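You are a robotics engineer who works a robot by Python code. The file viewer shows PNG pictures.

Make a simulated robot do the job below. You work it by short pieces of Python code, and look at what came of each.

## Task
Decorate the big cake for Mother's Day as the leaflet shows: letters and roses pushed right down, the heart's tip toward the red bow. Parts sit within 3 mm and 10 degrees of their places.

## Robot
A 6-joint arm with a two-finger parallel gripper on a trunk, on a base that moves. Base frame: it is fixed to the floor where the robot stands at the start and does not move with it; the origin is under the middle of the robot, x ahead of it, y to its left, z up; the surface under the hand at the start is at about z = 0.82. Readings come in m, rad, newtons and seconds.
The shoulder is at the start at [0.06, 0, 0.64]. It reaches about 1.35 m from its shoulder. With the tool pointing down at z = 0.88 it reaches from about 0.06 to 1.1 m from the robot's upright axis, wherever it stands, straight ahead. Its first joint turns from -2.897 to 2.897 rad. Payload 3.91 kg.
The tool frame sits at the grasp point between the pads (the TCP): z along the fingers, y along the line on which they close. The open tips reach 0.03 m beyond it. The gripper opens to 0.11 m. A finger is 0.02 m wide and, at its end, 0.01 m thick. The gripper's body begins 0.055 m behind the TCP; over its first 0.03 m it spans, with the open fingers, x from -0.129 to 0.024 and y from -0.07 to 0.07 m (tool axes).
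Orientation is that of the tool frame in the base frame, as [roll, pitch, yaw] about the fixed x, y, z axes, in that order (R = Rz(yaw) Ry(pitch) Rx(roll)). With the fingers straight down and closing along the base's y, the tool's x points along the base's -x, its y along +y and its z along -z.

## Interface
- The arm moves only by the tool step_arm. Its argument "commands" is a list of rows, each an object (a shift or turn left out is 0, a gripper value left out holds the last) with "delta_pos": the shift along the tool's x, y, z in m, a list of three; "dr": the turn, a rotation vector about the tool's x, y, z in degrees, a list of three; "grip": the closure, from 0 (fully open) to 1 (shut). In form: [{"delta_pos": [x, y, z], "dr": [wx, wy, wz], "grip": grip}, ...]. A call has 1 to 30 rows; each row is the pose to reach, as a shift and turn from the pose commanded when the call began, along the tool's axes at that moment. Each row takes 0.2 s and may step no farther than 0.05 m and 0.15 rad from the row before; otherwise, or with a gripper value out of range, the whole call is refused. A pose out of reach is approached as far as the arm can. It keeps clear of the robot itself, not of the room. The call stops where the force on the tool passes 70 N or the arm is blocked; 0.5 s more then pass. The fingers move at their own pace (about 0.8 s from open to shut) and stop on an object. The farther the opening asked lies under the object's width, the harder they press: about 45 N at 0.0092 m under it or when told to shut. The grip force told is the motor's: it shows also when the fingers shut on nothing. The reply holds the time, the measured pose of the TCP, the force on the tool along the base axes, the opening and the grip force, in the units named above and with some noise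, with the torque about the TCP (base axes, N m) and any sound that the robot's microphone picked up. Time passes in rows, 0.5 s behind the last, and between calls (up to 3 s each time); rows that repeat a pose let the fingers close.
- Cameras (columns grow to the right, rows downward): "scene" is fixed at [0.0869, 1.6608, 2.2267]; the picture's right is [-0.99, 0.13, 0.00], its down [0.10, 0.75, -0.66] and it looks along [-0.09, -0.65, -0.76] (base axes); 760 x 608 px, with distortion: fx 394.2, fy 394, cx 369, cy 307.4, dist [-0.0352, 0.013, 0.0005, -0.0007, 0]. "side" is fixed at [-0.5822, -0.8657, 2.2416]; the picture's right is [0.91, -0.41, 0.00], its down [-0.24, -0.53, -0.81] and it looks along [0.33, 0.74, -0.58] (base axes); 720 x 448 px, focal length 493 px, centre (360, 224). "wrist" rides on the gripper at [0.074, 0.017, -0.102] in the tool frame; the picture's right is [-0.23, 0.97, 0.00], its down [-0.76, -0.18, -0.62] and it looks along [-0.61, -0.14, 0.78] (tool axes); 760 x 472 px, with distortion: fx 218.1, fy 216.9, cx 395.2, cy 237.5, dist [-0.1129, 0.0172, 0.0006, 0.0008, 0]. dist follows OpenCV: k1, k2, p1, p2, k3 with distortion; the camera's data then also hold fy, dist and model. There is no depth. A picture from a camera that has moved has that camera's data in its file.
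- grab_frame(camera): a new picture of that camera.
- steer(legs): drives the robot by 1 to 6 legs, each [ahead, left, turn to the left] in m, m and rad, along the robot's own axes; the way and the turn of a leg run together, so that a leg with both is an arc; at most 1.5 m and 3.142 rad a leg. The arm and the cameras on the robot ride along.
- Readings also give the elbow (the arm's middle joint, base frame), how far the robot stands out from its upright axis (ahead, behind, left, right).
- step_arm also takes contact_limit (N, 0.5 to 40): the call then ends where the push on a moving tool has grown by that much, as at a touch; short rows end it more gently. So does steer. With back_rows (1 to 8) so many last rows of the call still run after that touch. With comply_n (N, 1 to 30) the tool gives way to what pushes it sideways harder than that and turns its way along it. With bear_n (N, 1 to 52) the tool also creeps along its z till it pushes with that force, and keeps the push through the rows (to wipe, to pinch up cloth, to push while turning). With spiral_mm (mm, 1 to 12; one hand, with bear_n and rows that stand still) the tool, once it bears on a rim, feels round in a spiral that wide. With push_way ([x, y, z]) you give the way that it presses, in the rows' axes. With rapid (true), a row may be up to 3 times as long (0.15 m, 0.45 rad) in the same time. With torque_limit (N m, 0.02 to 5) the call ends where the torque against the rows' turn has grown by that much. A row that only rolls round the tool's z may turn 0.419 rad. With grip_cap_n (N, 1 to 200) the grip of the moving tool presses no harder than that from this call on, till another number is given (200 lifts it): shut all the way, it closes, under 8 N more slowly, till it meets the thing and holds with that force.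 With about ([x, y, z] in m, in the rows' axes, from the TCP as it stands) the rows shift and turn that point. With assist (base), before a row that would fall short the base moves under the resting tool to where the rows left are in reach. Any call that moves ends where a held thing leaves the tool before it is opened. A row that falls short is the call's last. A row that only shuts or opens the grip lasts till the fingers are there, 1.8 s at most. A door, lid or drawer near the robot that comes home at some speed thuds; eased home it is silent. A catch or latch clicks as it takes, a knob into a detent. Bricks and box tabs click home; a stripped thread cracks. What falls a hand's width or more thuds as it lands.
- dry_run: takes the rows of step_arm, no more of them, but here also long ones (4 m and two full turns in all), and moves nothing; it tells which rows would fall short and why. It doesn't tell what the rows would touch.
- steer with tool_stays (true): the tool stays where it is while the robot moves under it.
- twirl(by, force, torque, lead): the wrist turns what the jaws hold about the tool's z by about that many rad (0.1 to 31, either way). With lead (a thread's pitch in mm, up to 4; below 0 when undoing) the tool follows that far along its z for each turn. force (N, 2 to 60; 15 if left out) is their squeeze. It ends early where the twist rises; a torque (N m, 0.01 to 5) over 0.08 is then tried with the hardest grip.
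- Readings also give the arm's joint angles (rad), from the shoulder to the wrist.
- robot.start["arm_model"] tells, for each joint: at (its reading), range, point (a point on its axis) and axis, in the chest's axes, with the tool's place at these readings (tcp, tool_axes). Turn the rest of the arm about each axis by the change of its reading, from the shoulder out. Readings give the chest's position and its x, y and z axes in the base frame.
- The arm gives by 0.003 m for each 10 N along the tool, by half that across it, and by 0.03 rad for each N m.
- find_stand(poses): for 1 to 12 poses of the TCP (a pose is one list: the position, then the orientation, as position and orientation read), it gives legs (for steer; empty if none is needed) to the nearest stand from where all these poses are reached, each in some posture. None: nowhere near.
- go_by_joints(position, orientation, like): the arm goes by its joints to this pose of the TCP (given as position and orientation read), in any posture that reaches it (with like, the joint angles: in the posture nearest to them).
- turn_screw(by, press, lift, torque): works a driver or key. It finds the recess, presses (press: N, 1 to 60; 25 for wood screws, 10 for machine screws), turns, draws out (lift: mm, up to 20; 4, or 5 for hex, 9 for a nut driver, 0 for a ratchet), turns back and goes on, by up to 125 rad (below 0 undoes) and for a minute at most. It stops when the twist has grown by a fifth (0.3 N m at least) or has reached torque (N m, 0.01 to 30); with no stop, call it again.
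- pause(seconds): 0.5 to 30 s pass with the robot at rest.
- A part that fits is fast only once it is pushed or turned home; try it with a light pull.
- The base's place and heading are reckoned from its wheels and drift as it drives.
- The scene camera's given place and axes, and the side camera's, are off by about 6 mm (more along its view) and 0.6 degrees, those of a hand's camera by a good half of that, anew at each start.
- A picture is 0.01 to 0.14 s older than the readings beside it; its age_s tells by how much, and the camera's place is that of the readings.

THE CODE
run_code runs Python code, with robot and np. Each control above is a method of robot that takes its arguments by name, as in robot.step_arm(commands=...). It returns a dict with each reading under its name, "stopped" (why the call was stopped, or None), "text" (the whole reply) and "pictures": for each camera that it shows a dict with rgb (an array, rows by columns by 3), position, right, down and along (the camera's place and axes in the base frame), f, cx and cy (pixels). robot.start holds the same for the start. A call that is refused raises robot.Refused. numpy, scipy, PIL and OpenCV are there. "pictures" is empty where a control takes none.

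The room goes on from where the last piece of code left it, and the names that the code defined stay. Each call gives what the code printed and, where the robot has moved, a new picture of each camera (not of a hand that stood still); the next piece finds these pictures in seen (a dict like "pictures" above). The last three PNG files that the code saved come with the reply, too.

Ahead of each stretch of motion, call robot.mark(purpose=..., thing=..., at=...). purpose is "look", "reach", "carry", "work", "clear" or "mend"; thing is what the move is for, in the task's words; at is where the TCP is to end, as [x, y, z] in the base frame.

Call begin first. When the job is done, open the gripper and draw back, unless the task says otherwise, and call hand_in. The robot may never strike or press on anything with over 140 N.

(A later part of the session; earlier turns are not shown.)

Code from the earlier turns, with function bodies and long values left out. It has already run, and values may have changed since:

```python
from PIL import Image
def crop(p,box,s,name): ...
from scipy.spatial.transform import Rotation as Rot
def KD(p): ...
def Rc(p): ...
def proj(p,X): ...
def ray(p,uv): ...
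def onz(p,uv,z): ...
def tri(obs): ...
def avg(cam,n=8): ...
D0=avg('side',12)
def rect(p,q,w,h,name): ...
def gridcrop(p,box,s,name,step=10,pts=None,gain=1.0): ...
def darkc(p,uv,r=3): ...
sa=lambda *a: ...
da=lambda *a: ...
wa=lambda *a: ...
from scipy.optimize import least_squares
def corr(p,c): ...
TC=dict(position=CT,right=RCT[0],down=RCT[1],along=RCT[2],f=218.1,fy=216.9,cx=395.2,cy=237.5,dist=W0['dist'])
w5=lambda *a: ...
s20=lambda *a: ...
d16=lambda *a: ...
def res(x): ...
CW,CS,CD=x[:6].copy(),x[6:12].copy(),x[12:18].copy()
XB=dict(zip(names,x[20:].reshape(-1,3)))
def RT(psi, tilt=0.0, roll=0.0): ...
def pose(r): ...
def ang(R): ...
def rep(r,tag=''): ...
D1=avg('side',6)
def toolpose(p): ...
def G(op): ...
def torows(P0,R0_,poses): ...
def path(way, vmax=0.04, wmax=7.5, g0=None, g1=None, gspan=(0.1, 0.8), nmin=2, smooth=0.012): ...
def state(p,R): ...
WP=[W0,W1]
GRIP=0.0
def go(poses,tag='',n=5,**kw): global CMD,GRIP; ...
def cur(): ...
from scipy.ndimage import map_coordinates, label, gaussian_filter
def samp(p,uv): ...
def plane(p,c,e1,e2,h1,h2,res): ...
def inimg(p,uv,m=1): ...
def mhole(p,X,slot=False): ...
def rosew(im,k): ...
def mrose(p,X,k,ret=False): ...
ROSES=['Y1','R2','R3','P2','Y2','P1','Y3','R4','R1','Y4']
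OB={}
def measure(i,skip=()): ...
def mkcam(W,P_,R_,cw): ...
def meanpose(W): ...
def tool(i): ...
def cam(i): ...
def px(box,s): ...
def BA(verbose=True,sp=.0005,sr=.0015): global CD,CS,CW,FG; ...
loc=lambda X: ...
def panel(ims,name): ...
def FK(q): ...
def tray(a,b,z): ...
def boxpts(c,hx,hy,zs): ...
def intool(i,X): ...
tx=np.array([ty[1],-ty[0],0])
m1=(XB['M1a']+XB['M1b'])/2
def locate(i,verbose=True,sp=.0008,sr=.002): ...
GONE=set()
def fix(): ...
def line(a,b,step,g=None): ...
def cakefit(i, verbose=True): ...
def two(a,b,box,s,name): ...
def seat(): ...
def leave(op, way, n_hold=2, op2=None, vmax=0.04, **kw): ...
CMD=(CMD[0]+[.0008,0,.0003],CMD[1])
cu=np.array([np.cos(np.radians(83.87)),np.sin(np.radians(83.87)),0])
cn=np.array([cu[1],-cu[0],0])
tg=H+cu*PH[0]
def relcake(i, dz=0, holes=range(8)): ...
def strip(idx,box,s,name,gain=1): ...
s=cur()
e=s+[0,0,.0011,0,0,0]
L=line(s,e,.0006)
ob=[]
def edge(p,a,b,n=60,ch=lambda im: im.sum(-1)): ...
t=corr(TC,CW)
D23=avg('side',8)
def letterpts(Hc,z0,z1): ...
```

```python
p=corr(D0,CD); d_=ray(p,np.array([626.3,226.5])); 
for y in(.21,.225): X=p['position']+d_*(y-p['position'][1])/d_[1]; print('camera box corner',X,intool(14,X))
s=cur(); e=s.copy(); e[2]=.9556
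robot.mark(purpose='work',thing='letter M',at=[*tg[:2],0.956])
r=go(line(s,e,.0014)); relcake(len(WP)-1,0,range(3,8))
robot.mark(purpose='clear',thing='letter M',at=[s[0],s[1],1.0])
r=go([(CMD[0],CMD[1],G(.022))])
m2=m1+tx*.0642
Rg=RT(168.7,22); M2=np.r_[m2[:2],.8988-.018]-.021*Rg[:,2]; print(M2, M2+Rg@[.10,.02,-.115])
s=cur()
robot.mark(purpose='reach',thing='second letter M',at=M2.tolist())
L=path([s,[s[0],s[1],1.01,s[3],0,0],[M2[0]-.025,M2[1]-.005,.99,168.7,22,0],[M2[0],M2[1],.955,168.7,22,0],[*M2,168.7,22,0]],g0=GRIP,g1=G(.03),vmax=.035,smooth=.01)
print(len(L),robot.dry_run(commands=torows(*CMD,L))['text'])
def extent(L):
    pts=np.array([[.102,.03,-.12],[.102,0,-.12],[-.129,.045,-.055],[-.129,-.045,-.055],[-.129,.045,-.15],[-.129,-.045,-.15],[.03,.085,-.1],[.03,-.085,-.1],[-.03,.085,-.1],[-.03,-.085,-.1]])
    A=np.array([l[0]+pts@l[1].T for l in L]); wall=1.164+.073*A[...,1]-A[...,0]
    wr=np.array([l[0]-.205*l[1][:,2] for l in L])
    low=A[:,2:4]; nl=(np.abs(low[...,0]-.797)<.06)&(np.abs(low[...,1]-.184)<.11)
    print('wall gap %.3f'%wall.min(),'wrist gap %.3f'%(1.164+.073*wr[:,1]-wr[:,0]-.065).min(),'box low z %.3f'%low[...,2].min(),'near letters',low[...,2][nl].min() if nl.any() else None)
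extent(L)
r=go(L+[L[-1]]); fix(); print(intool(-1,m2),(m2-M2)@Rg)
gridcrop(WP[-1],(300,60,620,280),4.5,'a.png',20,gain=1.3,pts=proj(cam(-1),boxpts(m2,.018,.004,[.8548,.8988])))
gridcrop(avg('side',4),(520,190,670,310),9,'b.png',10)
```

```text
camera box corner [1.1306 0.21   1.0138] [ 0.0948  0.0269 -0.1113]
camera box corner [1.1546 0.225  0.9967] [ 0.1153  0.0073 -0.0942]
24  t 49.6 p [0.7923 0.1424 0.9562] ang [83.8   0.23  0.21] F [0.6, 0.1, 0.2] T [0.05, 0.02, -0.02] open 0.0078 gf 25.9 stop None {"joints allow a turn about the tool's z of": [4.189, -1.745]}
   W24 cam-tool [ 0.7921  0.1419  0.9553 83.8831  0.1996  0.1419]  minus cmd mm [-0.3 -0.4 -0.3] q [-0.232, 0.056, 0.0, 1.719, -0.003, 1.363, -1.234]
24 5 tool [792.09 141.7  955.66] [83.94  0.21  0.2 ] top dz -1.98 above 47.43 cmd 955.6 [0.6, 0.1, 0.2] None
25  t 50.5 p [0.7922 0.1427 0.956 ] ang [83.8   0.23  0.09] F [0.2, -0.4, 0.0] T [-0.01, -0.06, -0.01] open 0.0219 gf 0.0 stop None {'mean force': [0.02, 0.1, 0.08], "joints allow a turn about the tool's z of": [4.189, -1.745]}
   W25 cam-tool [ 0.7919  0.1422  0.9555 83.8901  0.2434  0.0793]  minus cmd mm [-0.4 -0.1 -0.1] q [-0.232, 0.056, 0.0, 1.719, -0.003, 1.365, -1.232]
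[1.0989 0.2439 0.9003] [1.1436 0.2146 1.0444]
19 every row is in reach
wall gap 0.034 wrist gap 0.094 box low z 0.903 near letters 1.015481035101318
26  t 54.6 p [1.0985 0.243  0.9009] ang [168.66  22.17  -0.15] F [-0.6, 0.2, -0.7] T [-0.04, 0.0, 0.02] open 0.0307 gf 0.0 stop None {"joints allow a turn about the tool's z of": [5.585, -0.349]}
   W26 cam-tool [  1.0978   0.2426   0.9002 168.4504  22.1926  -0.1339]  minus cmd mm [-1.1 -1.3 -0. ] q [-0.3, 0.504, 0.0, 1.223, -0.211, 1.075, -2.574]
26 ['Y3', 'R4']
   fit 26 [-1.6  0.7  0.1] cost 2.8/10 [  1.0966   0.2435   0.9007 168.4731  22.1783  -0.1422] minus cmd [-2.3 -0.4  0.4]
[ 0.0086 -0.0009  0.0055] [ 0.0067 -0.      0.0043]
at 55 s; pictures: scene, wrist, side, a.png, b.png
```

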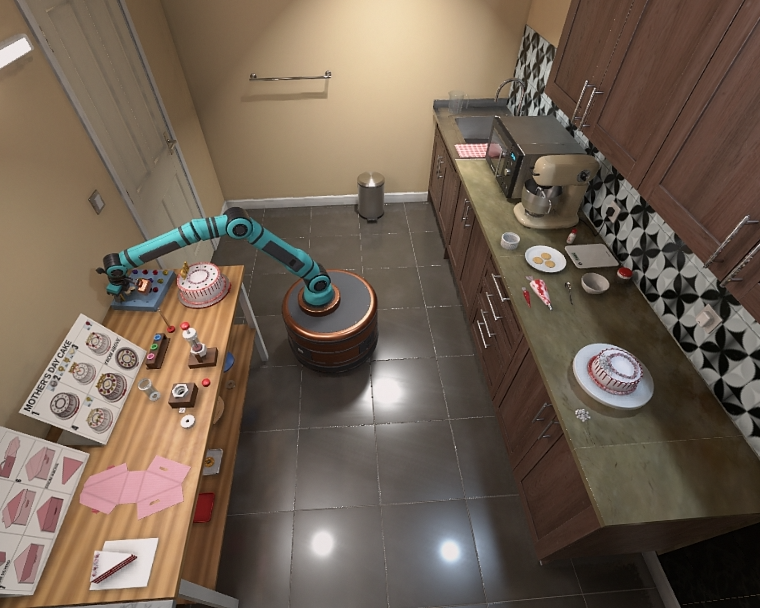

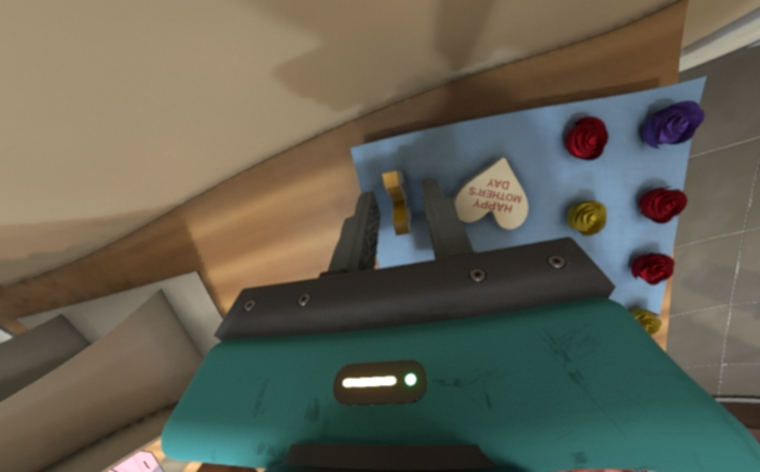

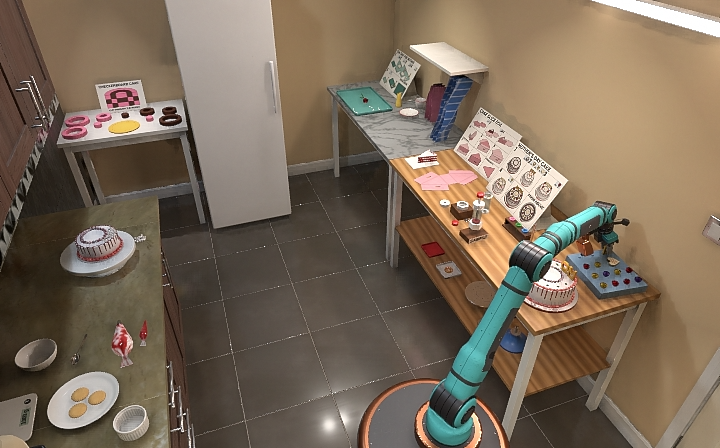

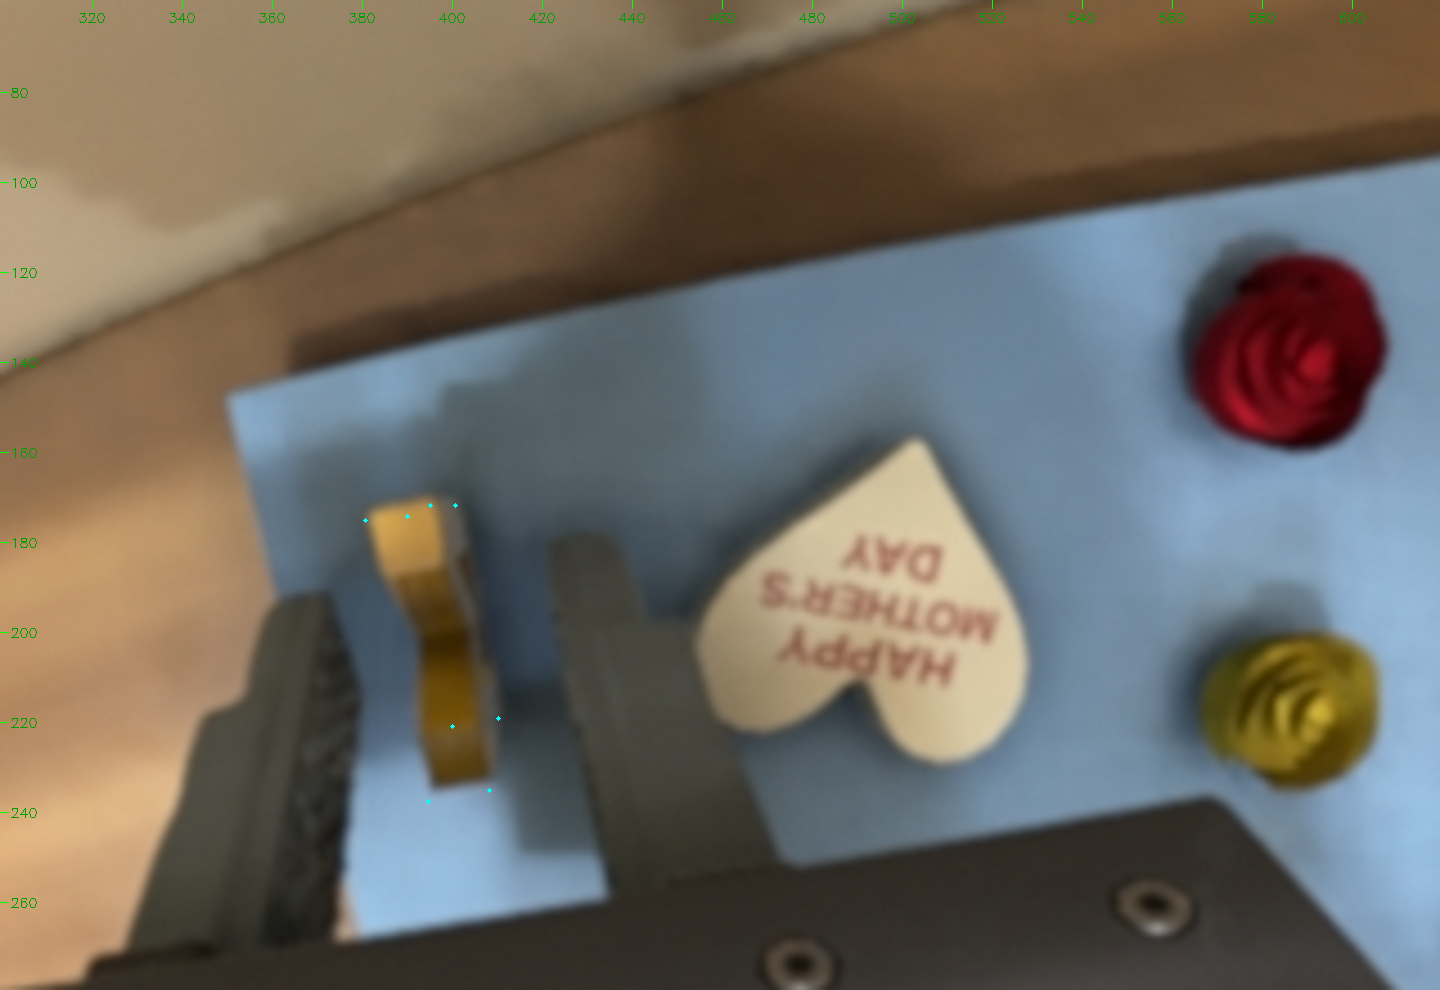

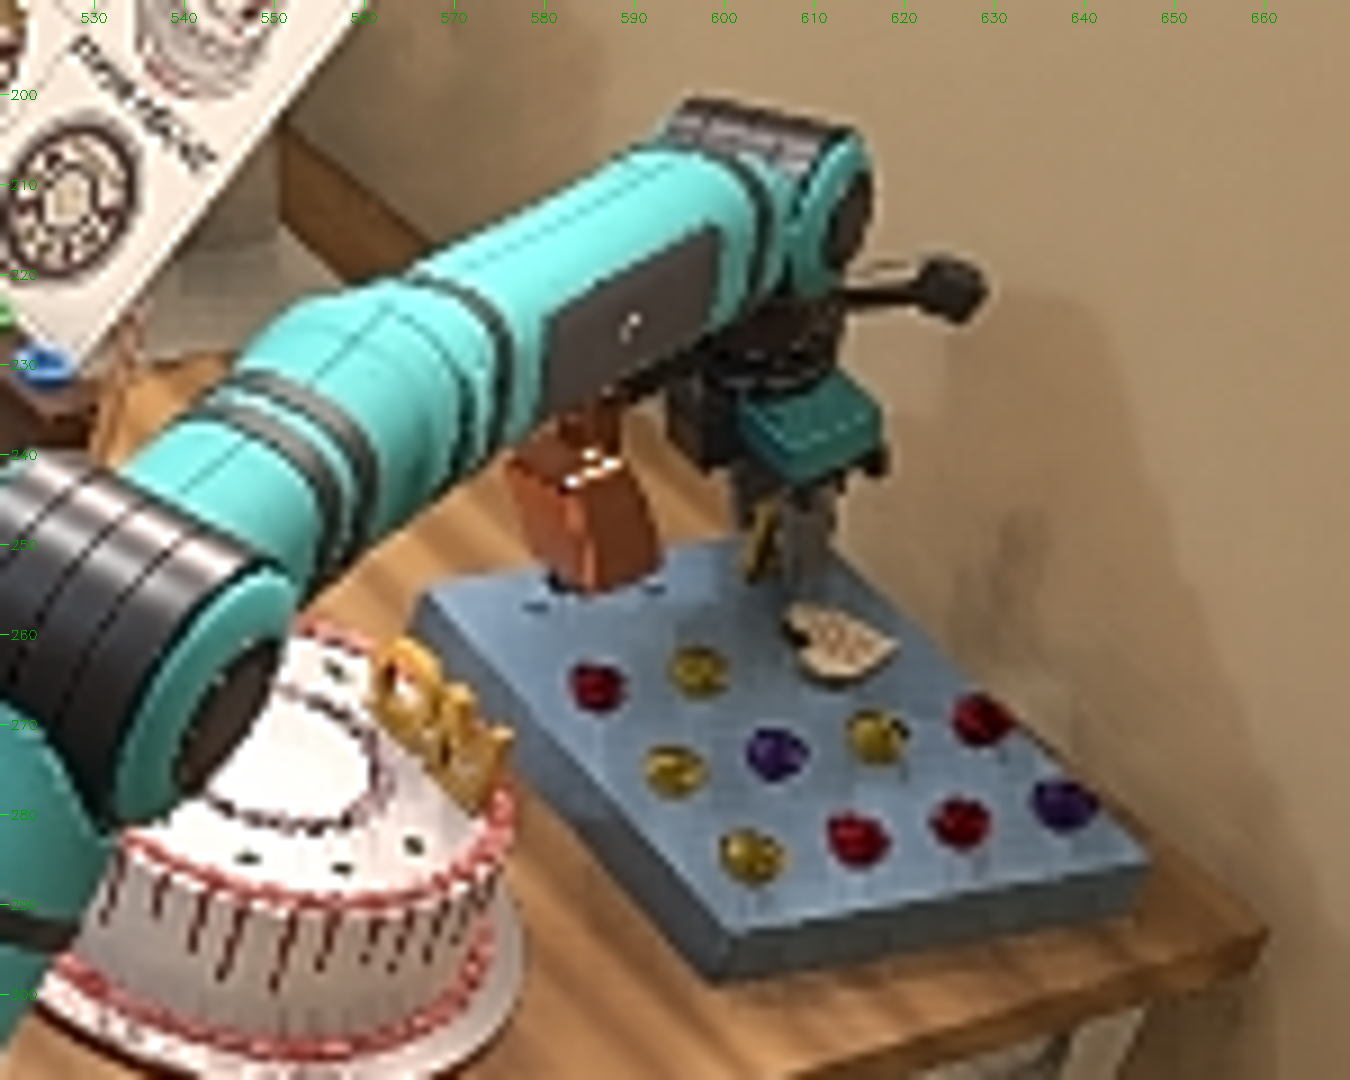

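```python
P_=CMD[0]+tx*.002
r=go([(P_,CMD[1],1.0),(P_,CMD[1],1.0),(P_,CMD[1],1.0)],grip_cap_n=15)
i=len(WP)-1; p=cam(i)
gridcrop(WP[-1],(360,155,440,245),12,'a.png',10,gain=1.4,pts=proj(p,boxpts(m2,.018,.004,[.8548,.8988])))
gridcrop(WP[14],(430,15,550,140),9,'b.png',10,gain=1.3)
gridcrop(WP[26],(440,145,545,240),11,'c.png',10,gain=1.3)
```

```text
27  t 56.1 p [1.0999 0.243  0.9003] ang [168.71  21.89  -0.21] F [0.6, -1.0, 0.6] T [-0.04, -0.01, -0.06] open 0.0095 gf 0.4 stop None {'mean force': [0.0, 0.03, 0.15], "joints allow a turn about the tool's z of": [5.585, -0.349]}
   W27 cam-tool [  1.1003   0.2424   0.9009 168.531   21.9468   0.0289]  minus cmd mm [-0.5 -1.1  0.6] q [-0.3, 0.511, 0.0, 1.213, -0.208, 1.082, -2.578]
at 56 s; pictures: scene, wrist, side, a.png, b.png, c.png
```

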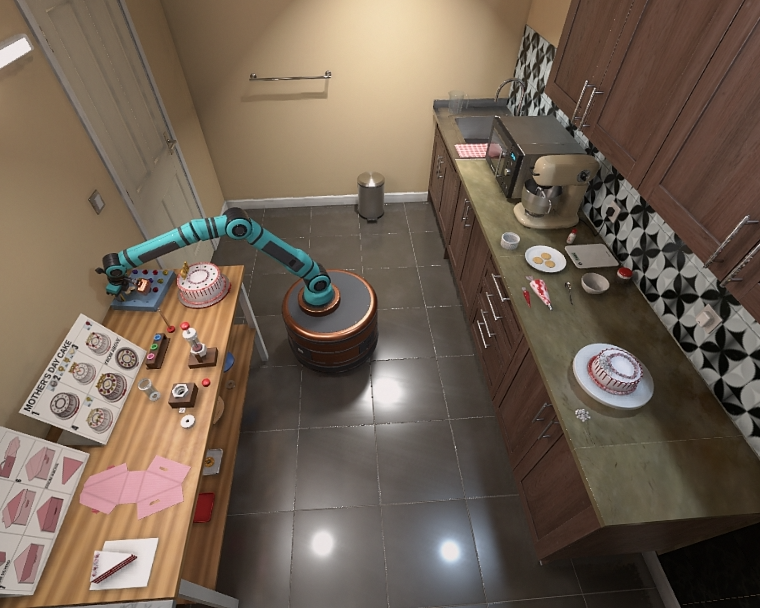

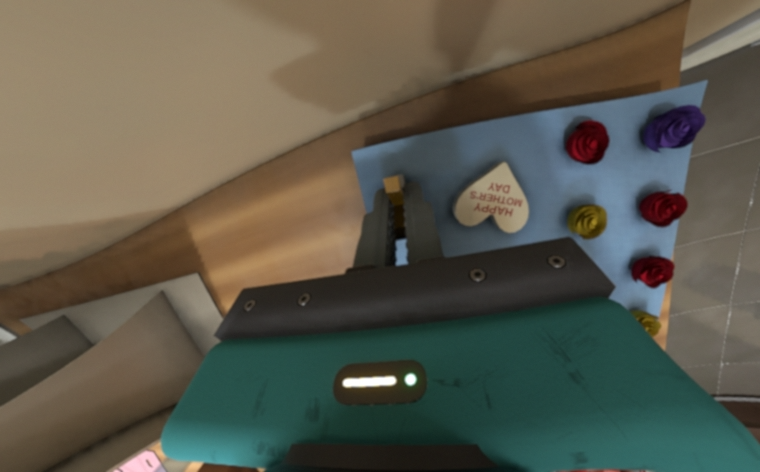

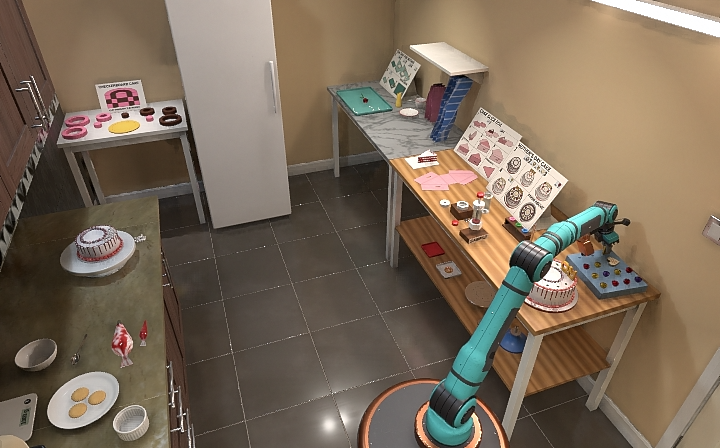

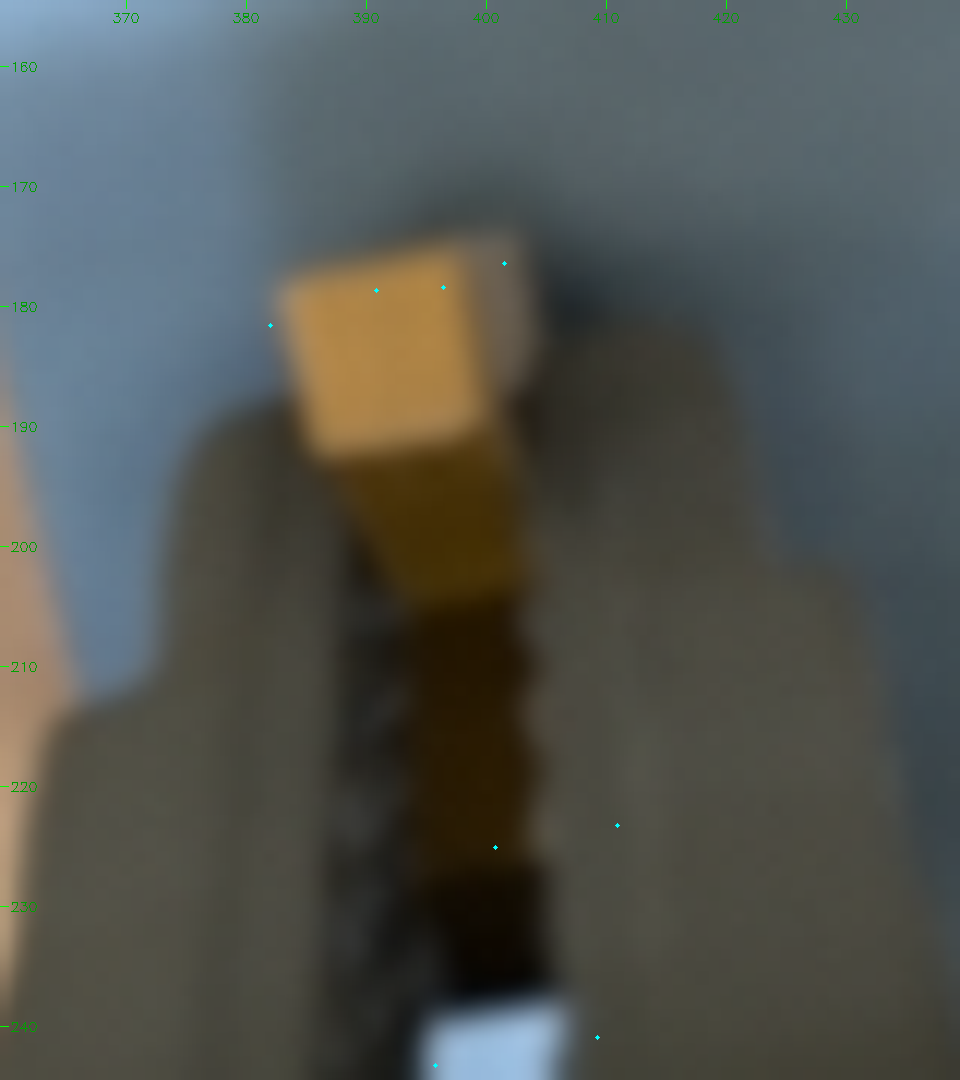

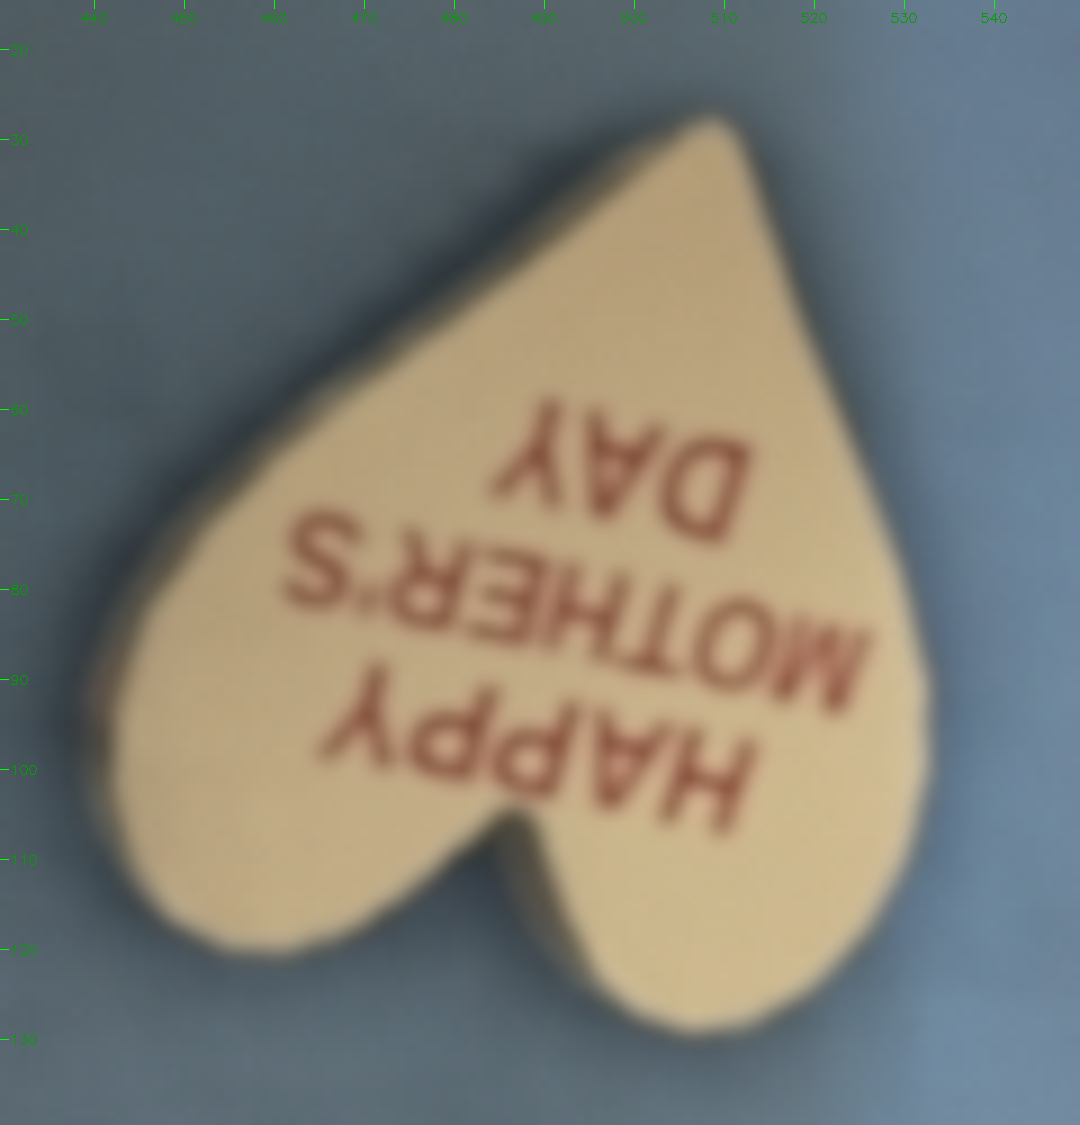

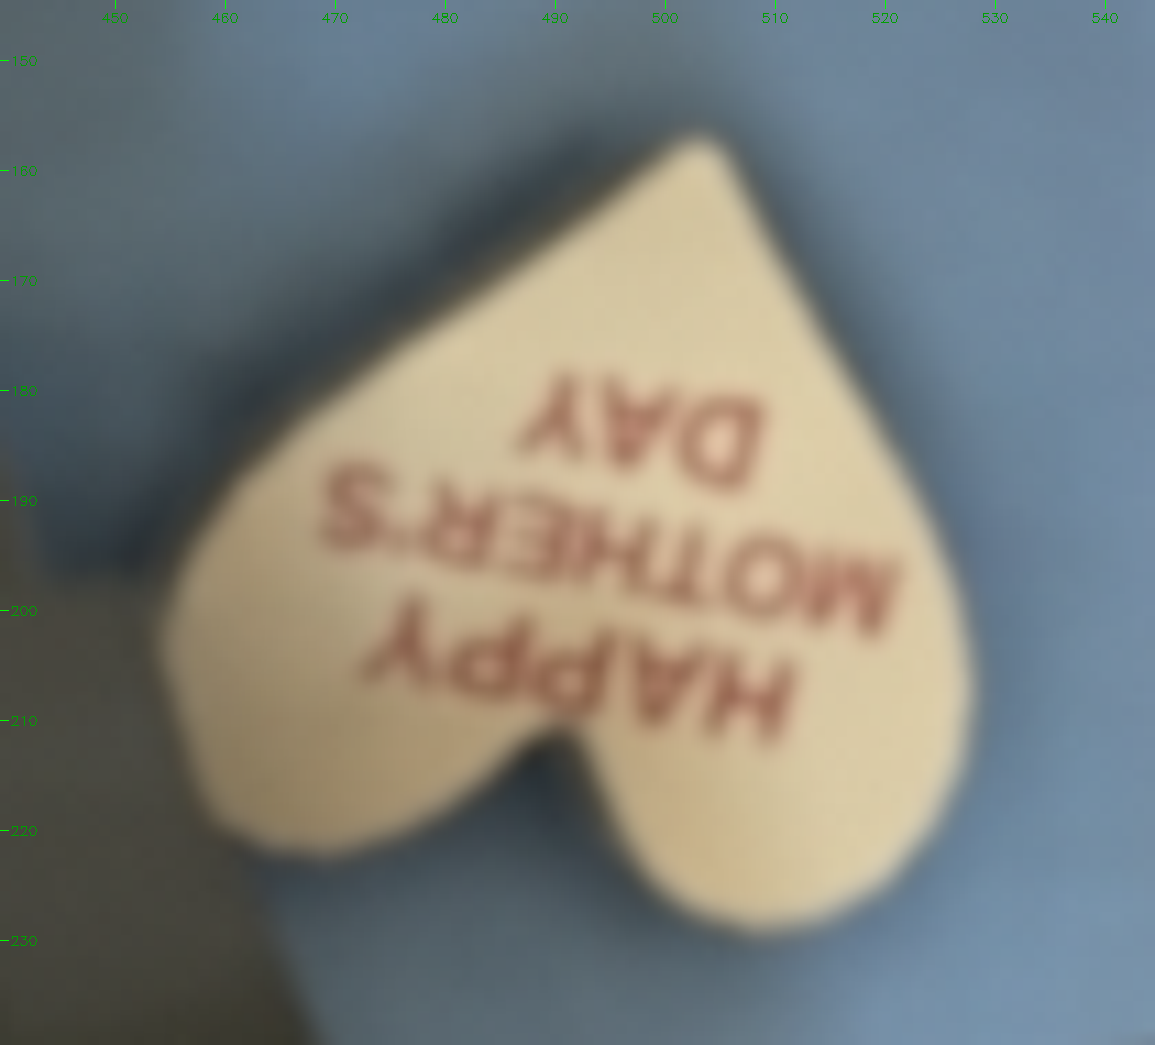

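```python
f27=px((360,155),12); p=cam(27)
A=onz(p,f27(366,256),.8988); B=onz(p,f27(505,1005),.8988); print(A,B,np.linalg.norm(A-B))
c=(A+B)/2; c[2]=.8548
PB=intool(27,c); PB[1]=0; print('bottom in tool',PB,state(*tool(27)))
r=go([(CMD[0],CMD[1],1.0)],grip_cap_n=15)
assert 0.005<r['opening']<0.0085 and r['grip_force']>10
print(state(*tool(-1)))
H=XB['h8']; s=cur(); Rp=RT(83.87,22); tg=H-Rp@PB; print(tg)
robot.mark(purpose='carry',thing='second letter M',at=tg.tolist())
L=path([s,s+[0,0,.065,0,0,0],[s[0]-.05,s[1]-.003,1.025,160,22,0],[*(tg+cn*.035)[:2],1.03,86,22,0],[*tg[:2],1.015,83.87,22,0],[*tg[:2],tg[2]+.038,83.87,22,0]],vmax=.03,smooth=.008)
print(len(L),[np.round(l[0]-s[:3],4) for l in L[:4]]); extent(L)
r=go(L+[L[-1]]); GONE.add('h8'); fix(); print(intool(-1,H), tool(-1)[0]+tool(-1)[1]@PB-H)
strip([27,28,len(WP)-1],(370,140,425,250),9,'a.png',1.3)
gridcrop(avg('side',4),(530,225,600,295),14,'b.png',10)
```

```text
[1.1261 0.2375 0.8988] [1.0913 0.2455 0.8988] 0.03568497737691103
bottom in tool [-0.0091  0.      0.0457] [  1.1001   0.2427   0.9006 168.6219  21.917   -0.0885]
28  t 56.6 p [1.0999 0.243  0.9005] ang [168.71  21.89  -0.26] F [0.2, 0.5, 1.0] T [0.01, 0.02, 0.01] open 0.0078 gf 22.3 stop None {'mean force': [-0.03, -0.4, 0.15], "joints allow a turn about the tool's z of": [5.585, -0.349]}
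   W28 cam-tool [  1.1002   0.2435   0.9011 168.5736  21.858   -0.2781]  minus cmd mm [-0.6 -0.1  0.8] q [-0.3, 0.511, 0.0, 1.213, -0.209, 1.084, -2.578]
[  1.1001   0.2432   0.9008 168.6432  21.8725  -0.2706]
[0.8025 0.2355 0.9559]
19 [array([-0.    , -0.    ,  0.0095]), array([-0.    , -0.    ,  0.0309]), array([-0.001 , -0.0001,  0.0604]), array([-0.0163, -0.001 ,  0.0845])]
wall gap 0.032 wrist gap 0.092 box low z 0.912 near letters None
29  t 61.0 p [0.8029 0.2362 0.9918] ang [83.63 22.12  0.26] F [-0.6, 0.2, 0.1] T [0.01, 0.01, 0.01] open 0.0078 gf 23.1 stop None {"joints allow a turn about the tool's z of": [3.84, -1.92]}
   W29 cam-tool [ 0.8011  0.2362  0.9936 83.5772 22.1482  0.2902]  minus cmd mm [-1.4  0.7 -0.4] q [-0.464, 0.18, 0.0, 1.529, -0.326, 1.641, -0.984]
29 ['h0', 'h1', 'h2', 'h3', 'h4', 'h5', 'h6', 'h7', 'Y1', 'R2', 'R3', 'Y2', 'P1', 'Y3', 'R1', 'Y4']
   fit 29 [-0.   0.1  0.7] cost 24.9/38 [ 0.802   0.2363  0.9933 83.5709 22.0868  0.3157] minus cmd [-0.5  0.8 -0.6]
[-0.0225 -0.0002  0.0806] [-0.0003  0.0007  0.0374]
at 61 s; pictures: scene, wrist, side, a.png, b.png
```

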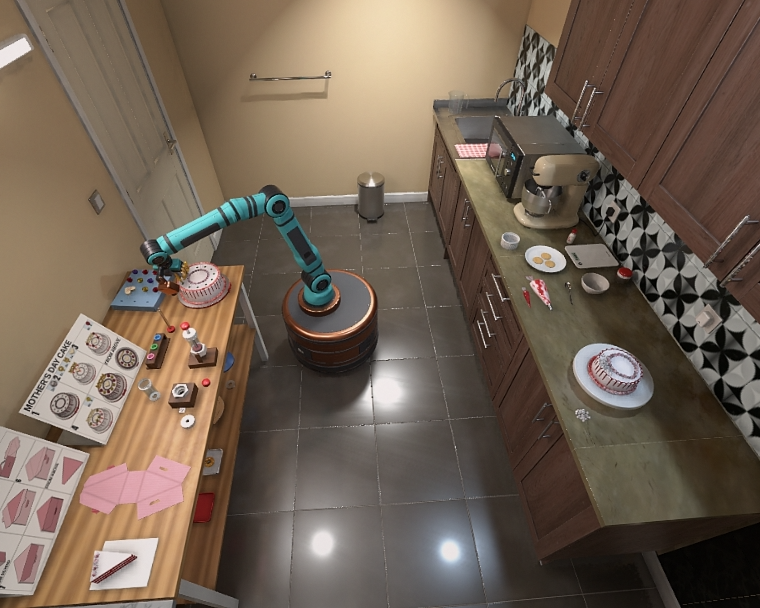

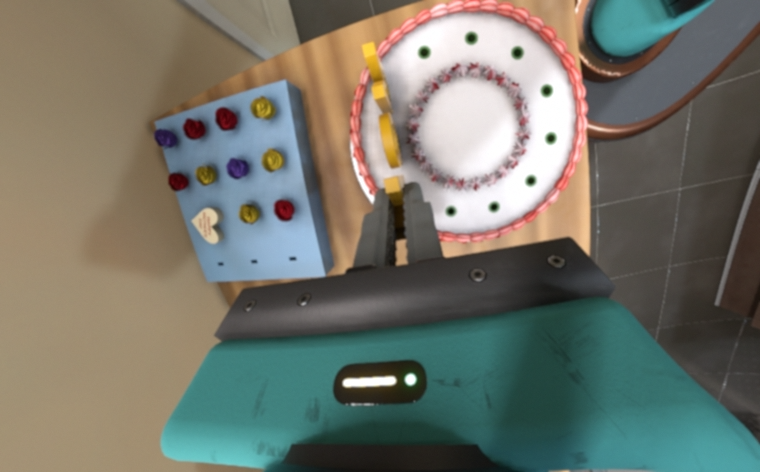

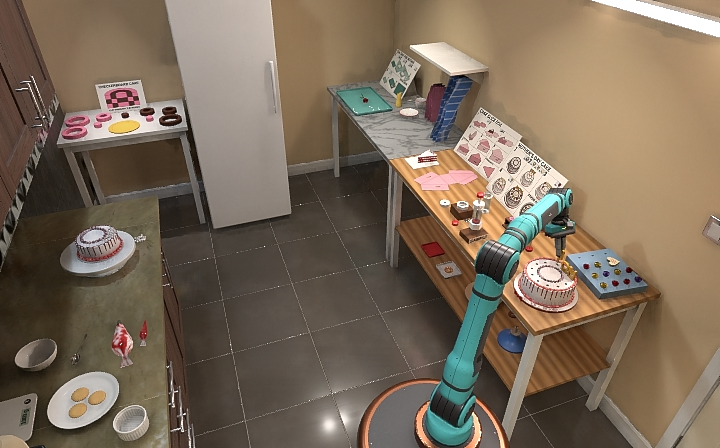

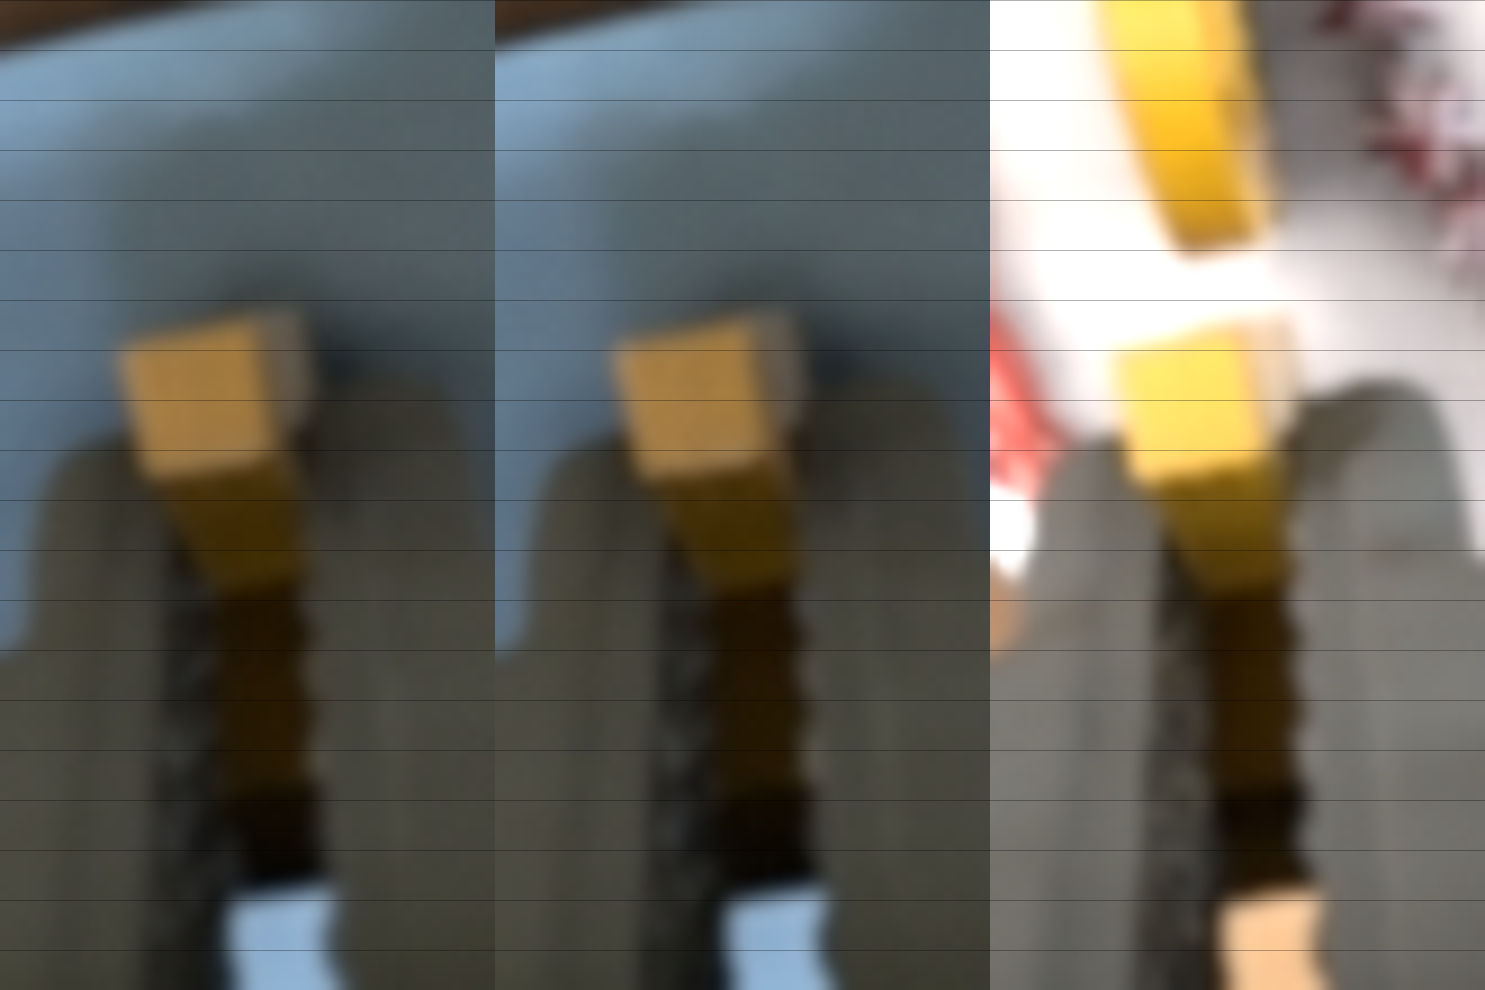

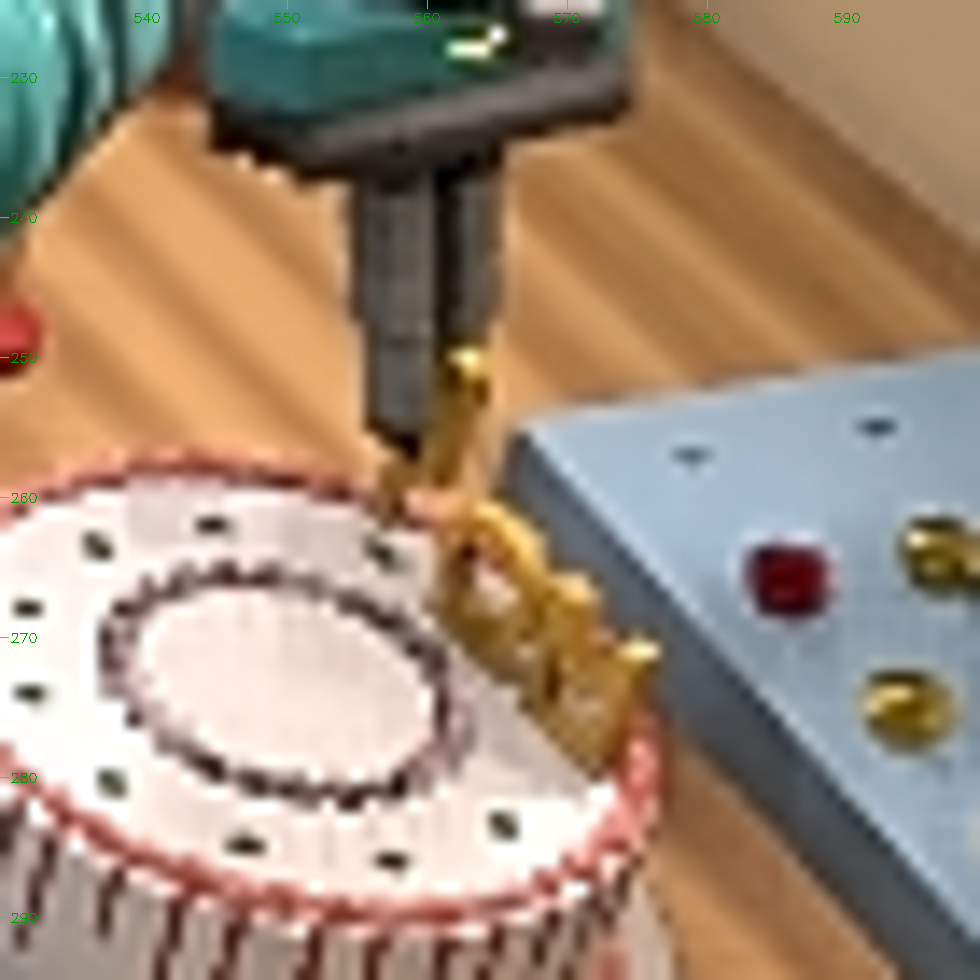

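```python
d=cakefit(29)
err=tool(-1)[0]+tool(-1)[1]@PB-H
def insert(err,zseat,over=.002,lim=6):
    s=cur(); a=s.copy(); a[:2]-=err[:2]; a[2]-=.004; e=a.copy(); e[2]=zseat+.004; f=a.copy(); f[2]=zseat-over
    L=line(s,a,.0048)+line(a,e,.0048)+line(e,f,.003)
    return go(L,contact_limit=lim)
robot.mark(purpose='work',thing='second letter M',at=tg.tolist())
r=insert(err,tg[2],.0025); d=seat(); print(tool(-1)[0]+tool(-1)[1]@PB-H-d[6:9])
```

```text
frame 29 tool [-0.2 -0.3  0.4] cake shift mm [-0.2 -0.9 -0.2] turn deg [ 0.27  0.09 -0.32] cost 3.6
30  t 64.0 p [0.8039 0.2352 0.9551] ang [83.63 22.12  0.26] F [0.5, -0.9, 1.4] T [0.02, -0.03, -0.01] open 0.0078 gf 22.5 stop stopped in row 11: the force on the tool changed by as much as was asked; the commanded pose now lies on the row's line, as far along as the tool got {"joints allow a turn about the tool's z of": [3.84, -1.92], 'stopped in row 11': "the force on the tool changed by as much as was asked; the commanded pose now lies on the row's line, as far along as the tool got"}
clock: 64.0
position: [0.8039, 0.2352, 0.9551]
orientation: [-3.137, -0.386, -1.682]
force: [0.5, -0.9, 1.4]
torque: [0.02, -0.03, -0.01]
opening: 0.0078
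grip_force: 22.5
joint angles: [-0.463, 0.185, 0.0, 1.59, -0.326, 1.578, -0.965]
elbow: [0.3177, 0.0668, 1.2122]
joints allow a turn about the tool's z of: [3.84, -1.92]
robot x, y, heading: [0.1204, -0.0022, -0.005]
stands out: [0.745, 0.305, 0.404, 0.305]
chest position: [0.1819, -0.0006, 0.6393]
chest axes: [[1.0, -0.001, -0.0036], [0.001, 1.0, -0.0012], [0.0036, 0.0012, 1.0]]
stopped in row 11: the force on the tool changed by as much as was asked; the commanded pose now lies on the row's line, as far along as the tool got
   W30 cam-tool [ 0.802   0.2357  0.9572 83.6043 22.136   0.1803]  minus cmd mm [-0.9  0.8  3.8] q [-0.463, 0.185, 0.0, 1.59, -0.326, 1.578, -0.965]
30 ['h0', 'h1', 'h2', 'h3', 'h4', 'h5', 'h7', 'Y1', 'R2', 'R3', 'Y2', 'P1', 'Y3', 'R1', 'Y4']
frame 30 tool [-0.7 -0.4  0.4] cake shift mm [ 0.5 -0.8 -0.7] turn deg [ 0.69  0.23 -0.4 ] cost 9.6
   TCP [0.8023 0.235  0.9566] above top 0.0471
[-0.0006  0.0001  0.0013]
at 64 s; pictures: scene, wrist, side
```

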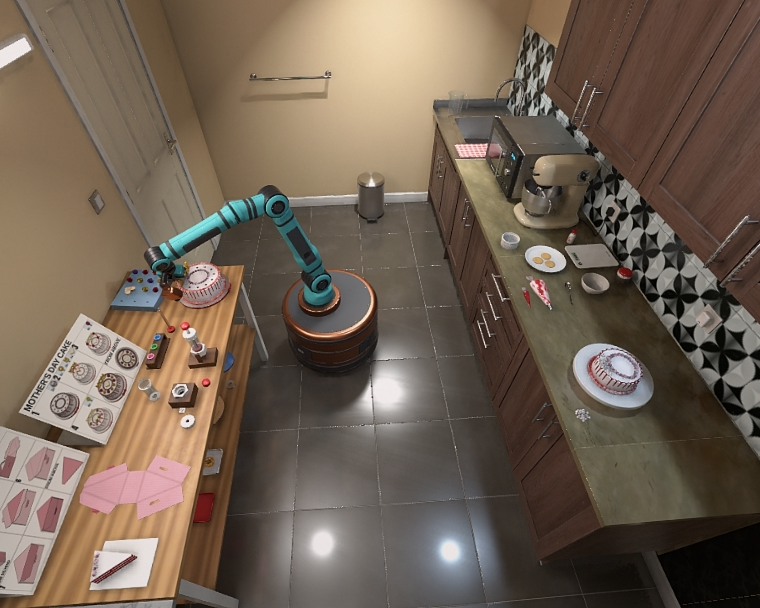

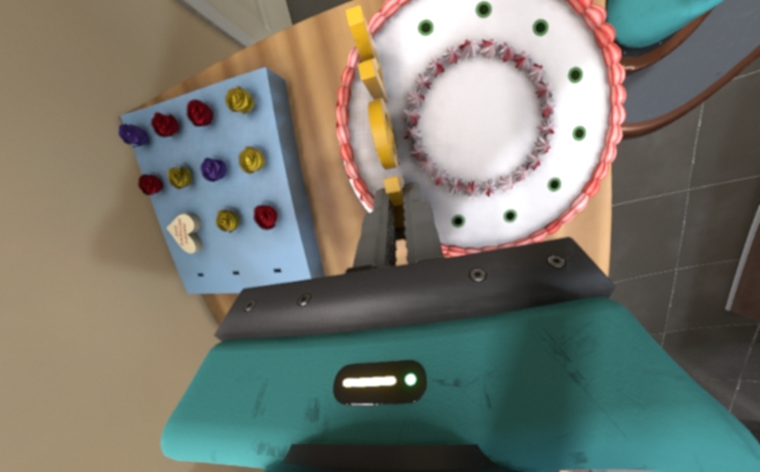

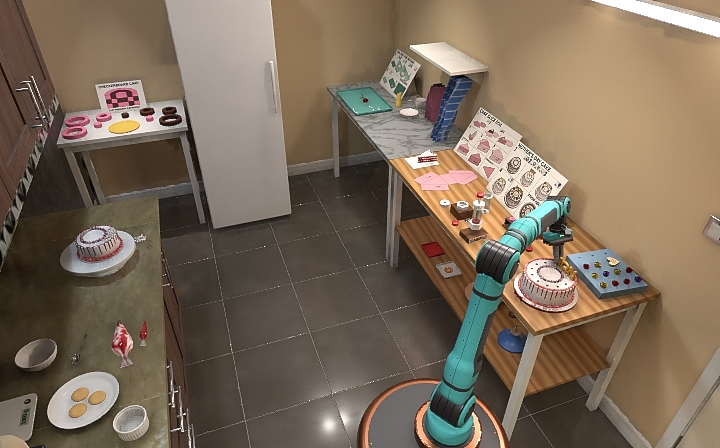

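```python
CMD=(tool(-1)[0],RT(83.87,22)); s=cur()
robot.mark(purpose='clear',thing='second letter M',at=[s[0],s[1],1.0])
r=go([(CMD[0],CMD[1],G(.022))])
h14=px((430,15),9); h26=px((440,145),11)
OB[14,'htip']=(h14(718,106),.4); OB[26,'htip']=(h26(706,124),.4); OB[14,'hnotch']=(h14(518,800),.4); OB[26,'hnotch']=(h26(562,722),.4)
# tray slots as features
for j in range(3): XB['k%d'%j]=np.r_[(m1+tx*.0645*(j-1))[:2],.8543]
for k in [k for k in OB if k[1].startswith('t_')]: OB.pop(k)
def mslot(i,js):
    p=cam(i)
    for j in js:
        u0=proj(p,XB['k%d'%j]); uv=darkc(p,u0,5)
        if np.linalg.norm(uv-u0)<3: OB[i,'k%d'%j]=(uv,.2)
for i,js in {7:[0],8:[0],14:[0],16:[0,1],19:[0,1],29:[0,1,2],31:[0,1,2]}.items(): mslot(i,js)
measure(27,GONE); measure(31,GONE)
HOB={k:OB.pop(k) for k in list(OB) if k[0]>16 and k[1][0]=='h' and k[1][1].isdigit()}
BA()
```

```text
31  t 64.6 p [0.8037 0.2353 0.9547] ang [83.69 22.23  0.21] F [-0.3, -0.1, -0.1] T [-0.02, 0.0, 0.01] open 0.0219 gf 0.1 stop None {'mean force': [0.12, -0.27, -0.19], "joints allow a turn about the tool's z of": [3.84, -1.92]}
   W31 cam-tool [ 0.8018  0.2359  0.9568 83.6209 22.192   0.134 ]  minus cmd mm [-0.4  0.8  0.3] q [-0.464, 0.185, 0.0, 1.592, -0.326, 1.578, -0.963]
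27 ['Y3', 'R4']
31 ['k0', 'k1', 'k2', 'h1', 'h2', 'h3', 'h4', 'h5', 'h7', 'Y1', 'R2', 'R3', 'Y2', 'P1', 'Y3', 'R1', 'Y4']
frame 0 [ 1.2 -0.6  0.2] [ 0.01 -0.04 -0.04] [ 0.7017  0.0322  1.1896 -0.1314  0.0159  0.0175]
frame 1 [-0.1  1.  -0.7] [ 0.04  0.01 -0.01] [ 0.8208  0.0326  1.1895 -0.1169  0.1705  0.0254]
frame 2 [0.2 0.2 0. ] [ 0.03 -0.02  0.  ] [ 0.8679  0.1887  1.0612 84.2686  0.2135 -0.1116]
frame 3 [ 0.1  0.5 -0.4] [ 0.06 -0.01 -0.01] [  0.9813   0.2719   0.9656 168.465   -0.301   -0.2028]
frame 4 [ 0.5  0.3 -0.2] [ 0.01 -0.01  0.05] [  0.981    0.2681   0.9041 168.9809   0.2542   0.2492]
frame 6 [ 0.8 -0.3  0. ] [-0.01 -0.02  0.04] [  0.9809   0.2686   0.9436 169.0176   0.1181  -0.0372]
frame 7 [-0.8 -0.2  0.4] [-0.03 -0.01 -0.  ] [ 0.7955  0.1826  0.9982 84.2487 -0.2602  0.1645]
frame 8 [-0.1 -0.6 -0.2] [0.01 0.03 0.03] [ 0.7969  0.184   0.9763 83.7878 -0.1807  0.1169]
frame 14 [ 0.2 -0.5  0.6] [-0.03 -0.01 -0.01] [  1.0437   0.2547   0.9023 168.3894   0.0669  -0.3088]
frame 16 [ 0.1 -0.7 -0.3] [-0.01  0.06  0.02] [ 0.7923  0.1428  0.9951 83.8428  0.2129  0.0922]
frame 19 [ 0.3 -0.1  0.4] [-0.02 -0.05  0.01] [ 0.7916  0.1427  0.9884 83.8845  0.203   0.1635]
frame 26 [-0.8  0.5 -0. ] [ 0.    0.01 -0.03] [  1.0974   0.2433   0.9005 168.5195  22.1713  -0.141 ]
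frame 27 [-0.2  0.3 -0.1] [ 0.01 -0.   -0.02] [  1.1      0.243    0.9005 168.6006  21.9153  -0.0743]
frame 29 [ 0.1 -0.1  0.1] [ 0.   -0.03 -0.06] [ 0.8021  0.2361  0.9928 83.5299 22.1256  0.3102]
frame 31 [-0.5 -0.2  0.2] [-0.03 -0.02 -0.04] [ 0.8022  0.2354  0.956  83.6018 22.2367  0.195 ]
M1a [1.0303 0.2576 0.8999] [0.3 0.4 1.1]
M1b [1.0578 0.252  0.8998] [0.4 0.4 1.1]
M2a [1.0938 0.2454 0.8998] [1.1 0.8 1.1]
M2b [1.1202 0.2397 0.8998] [1.4 1.  1.1]
P1 [0.9918 0.1333 0.8667] [0.3 0.3 0.9]
P2 [1.085  0.0531 0.8665] [0.7 0.6 0.9]
R1 [0.9525 0.2023 0.8666] [0.3 0.3 0.9]
R2 [0.981  0.0745 0.8663] [0.4 0.3 0.9]
R3 [1.0326 0.064  0.866 ] [0.5 0.4 0.9]
R4 [1.098  0.1109 0.8664] [0.4 0.5 0.9]
Y1 [0.9284 0.0854 0.8665] [0.4 0.3 0.9]
Y2 [0.9408 0.1435 0.8666] [0.3 0.3 0.9]
Y3 [1.0444 0.1221 0.8663] [0.4 0.3 0.9]
Y4 [1.004  0.1907 0.8667] [0.3 0.3 0.9]
h0 [0.7658 0.2567 0.9111] [0.3 0.4 0.9]
h1 [0.7272 0.264  0.9111] [0.3 0.4 0.9]
h10 [0.7922 0.1422 0.9111] [0.2 0.3 0.9]
h2 [0.6906 0.25   0.9111] [0.3 0.4 0.9]
h3 [0.6666 0.219  0.9111] [0.3 0.4 0.9]
h4 [0.6623 0.1802 0.9111] [0.4 0.4 0.9]
h5 [0.6789 0.1447 0.9111] [0.3 0.4 0.9]
h6 [0.7114 0.1231 0.9111] [0.3 0.3 0.9]
h7 [0.7507 0.1217 0.9111] [0.3 0.3 0.9]
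h8 [0.8018 0.2275 0.9111] [0.3 0.4 0.9]
h9 [0.797  0.1848 0.9111] [0.3 0.3 0.9]
hnotch [1.0753 0.1863 0.8665] [0.4 0.4 1.1]
htip [1.1067 0.167  0.8662] [0.4 0.5 1.1]
k0 [0.9809 0.2675 0.8548] [0.3 0.3 0.9]
k1 [1.0445 0.2547 0.8548] [0.5 0.4 0.9]
k2 [1.1078 0.2418 0.8548] [0.6 0.4 0.9]
tf [ 1.1628 -0.014   0.816 ] [2.4 1.1 2.6]
cost 72.57047292304483 606 CW [-0.0015  0.0035  0.0046 -0.0036 -0.0075 -0.0035] [0.0002 0.0005 0.0007 0.0011 0.001  0.0012] fing [0.0095 0.0289] campos [ 0.0685  0.0142 -0.1008]
at 65 s; pictures: scene, wrist, side
```

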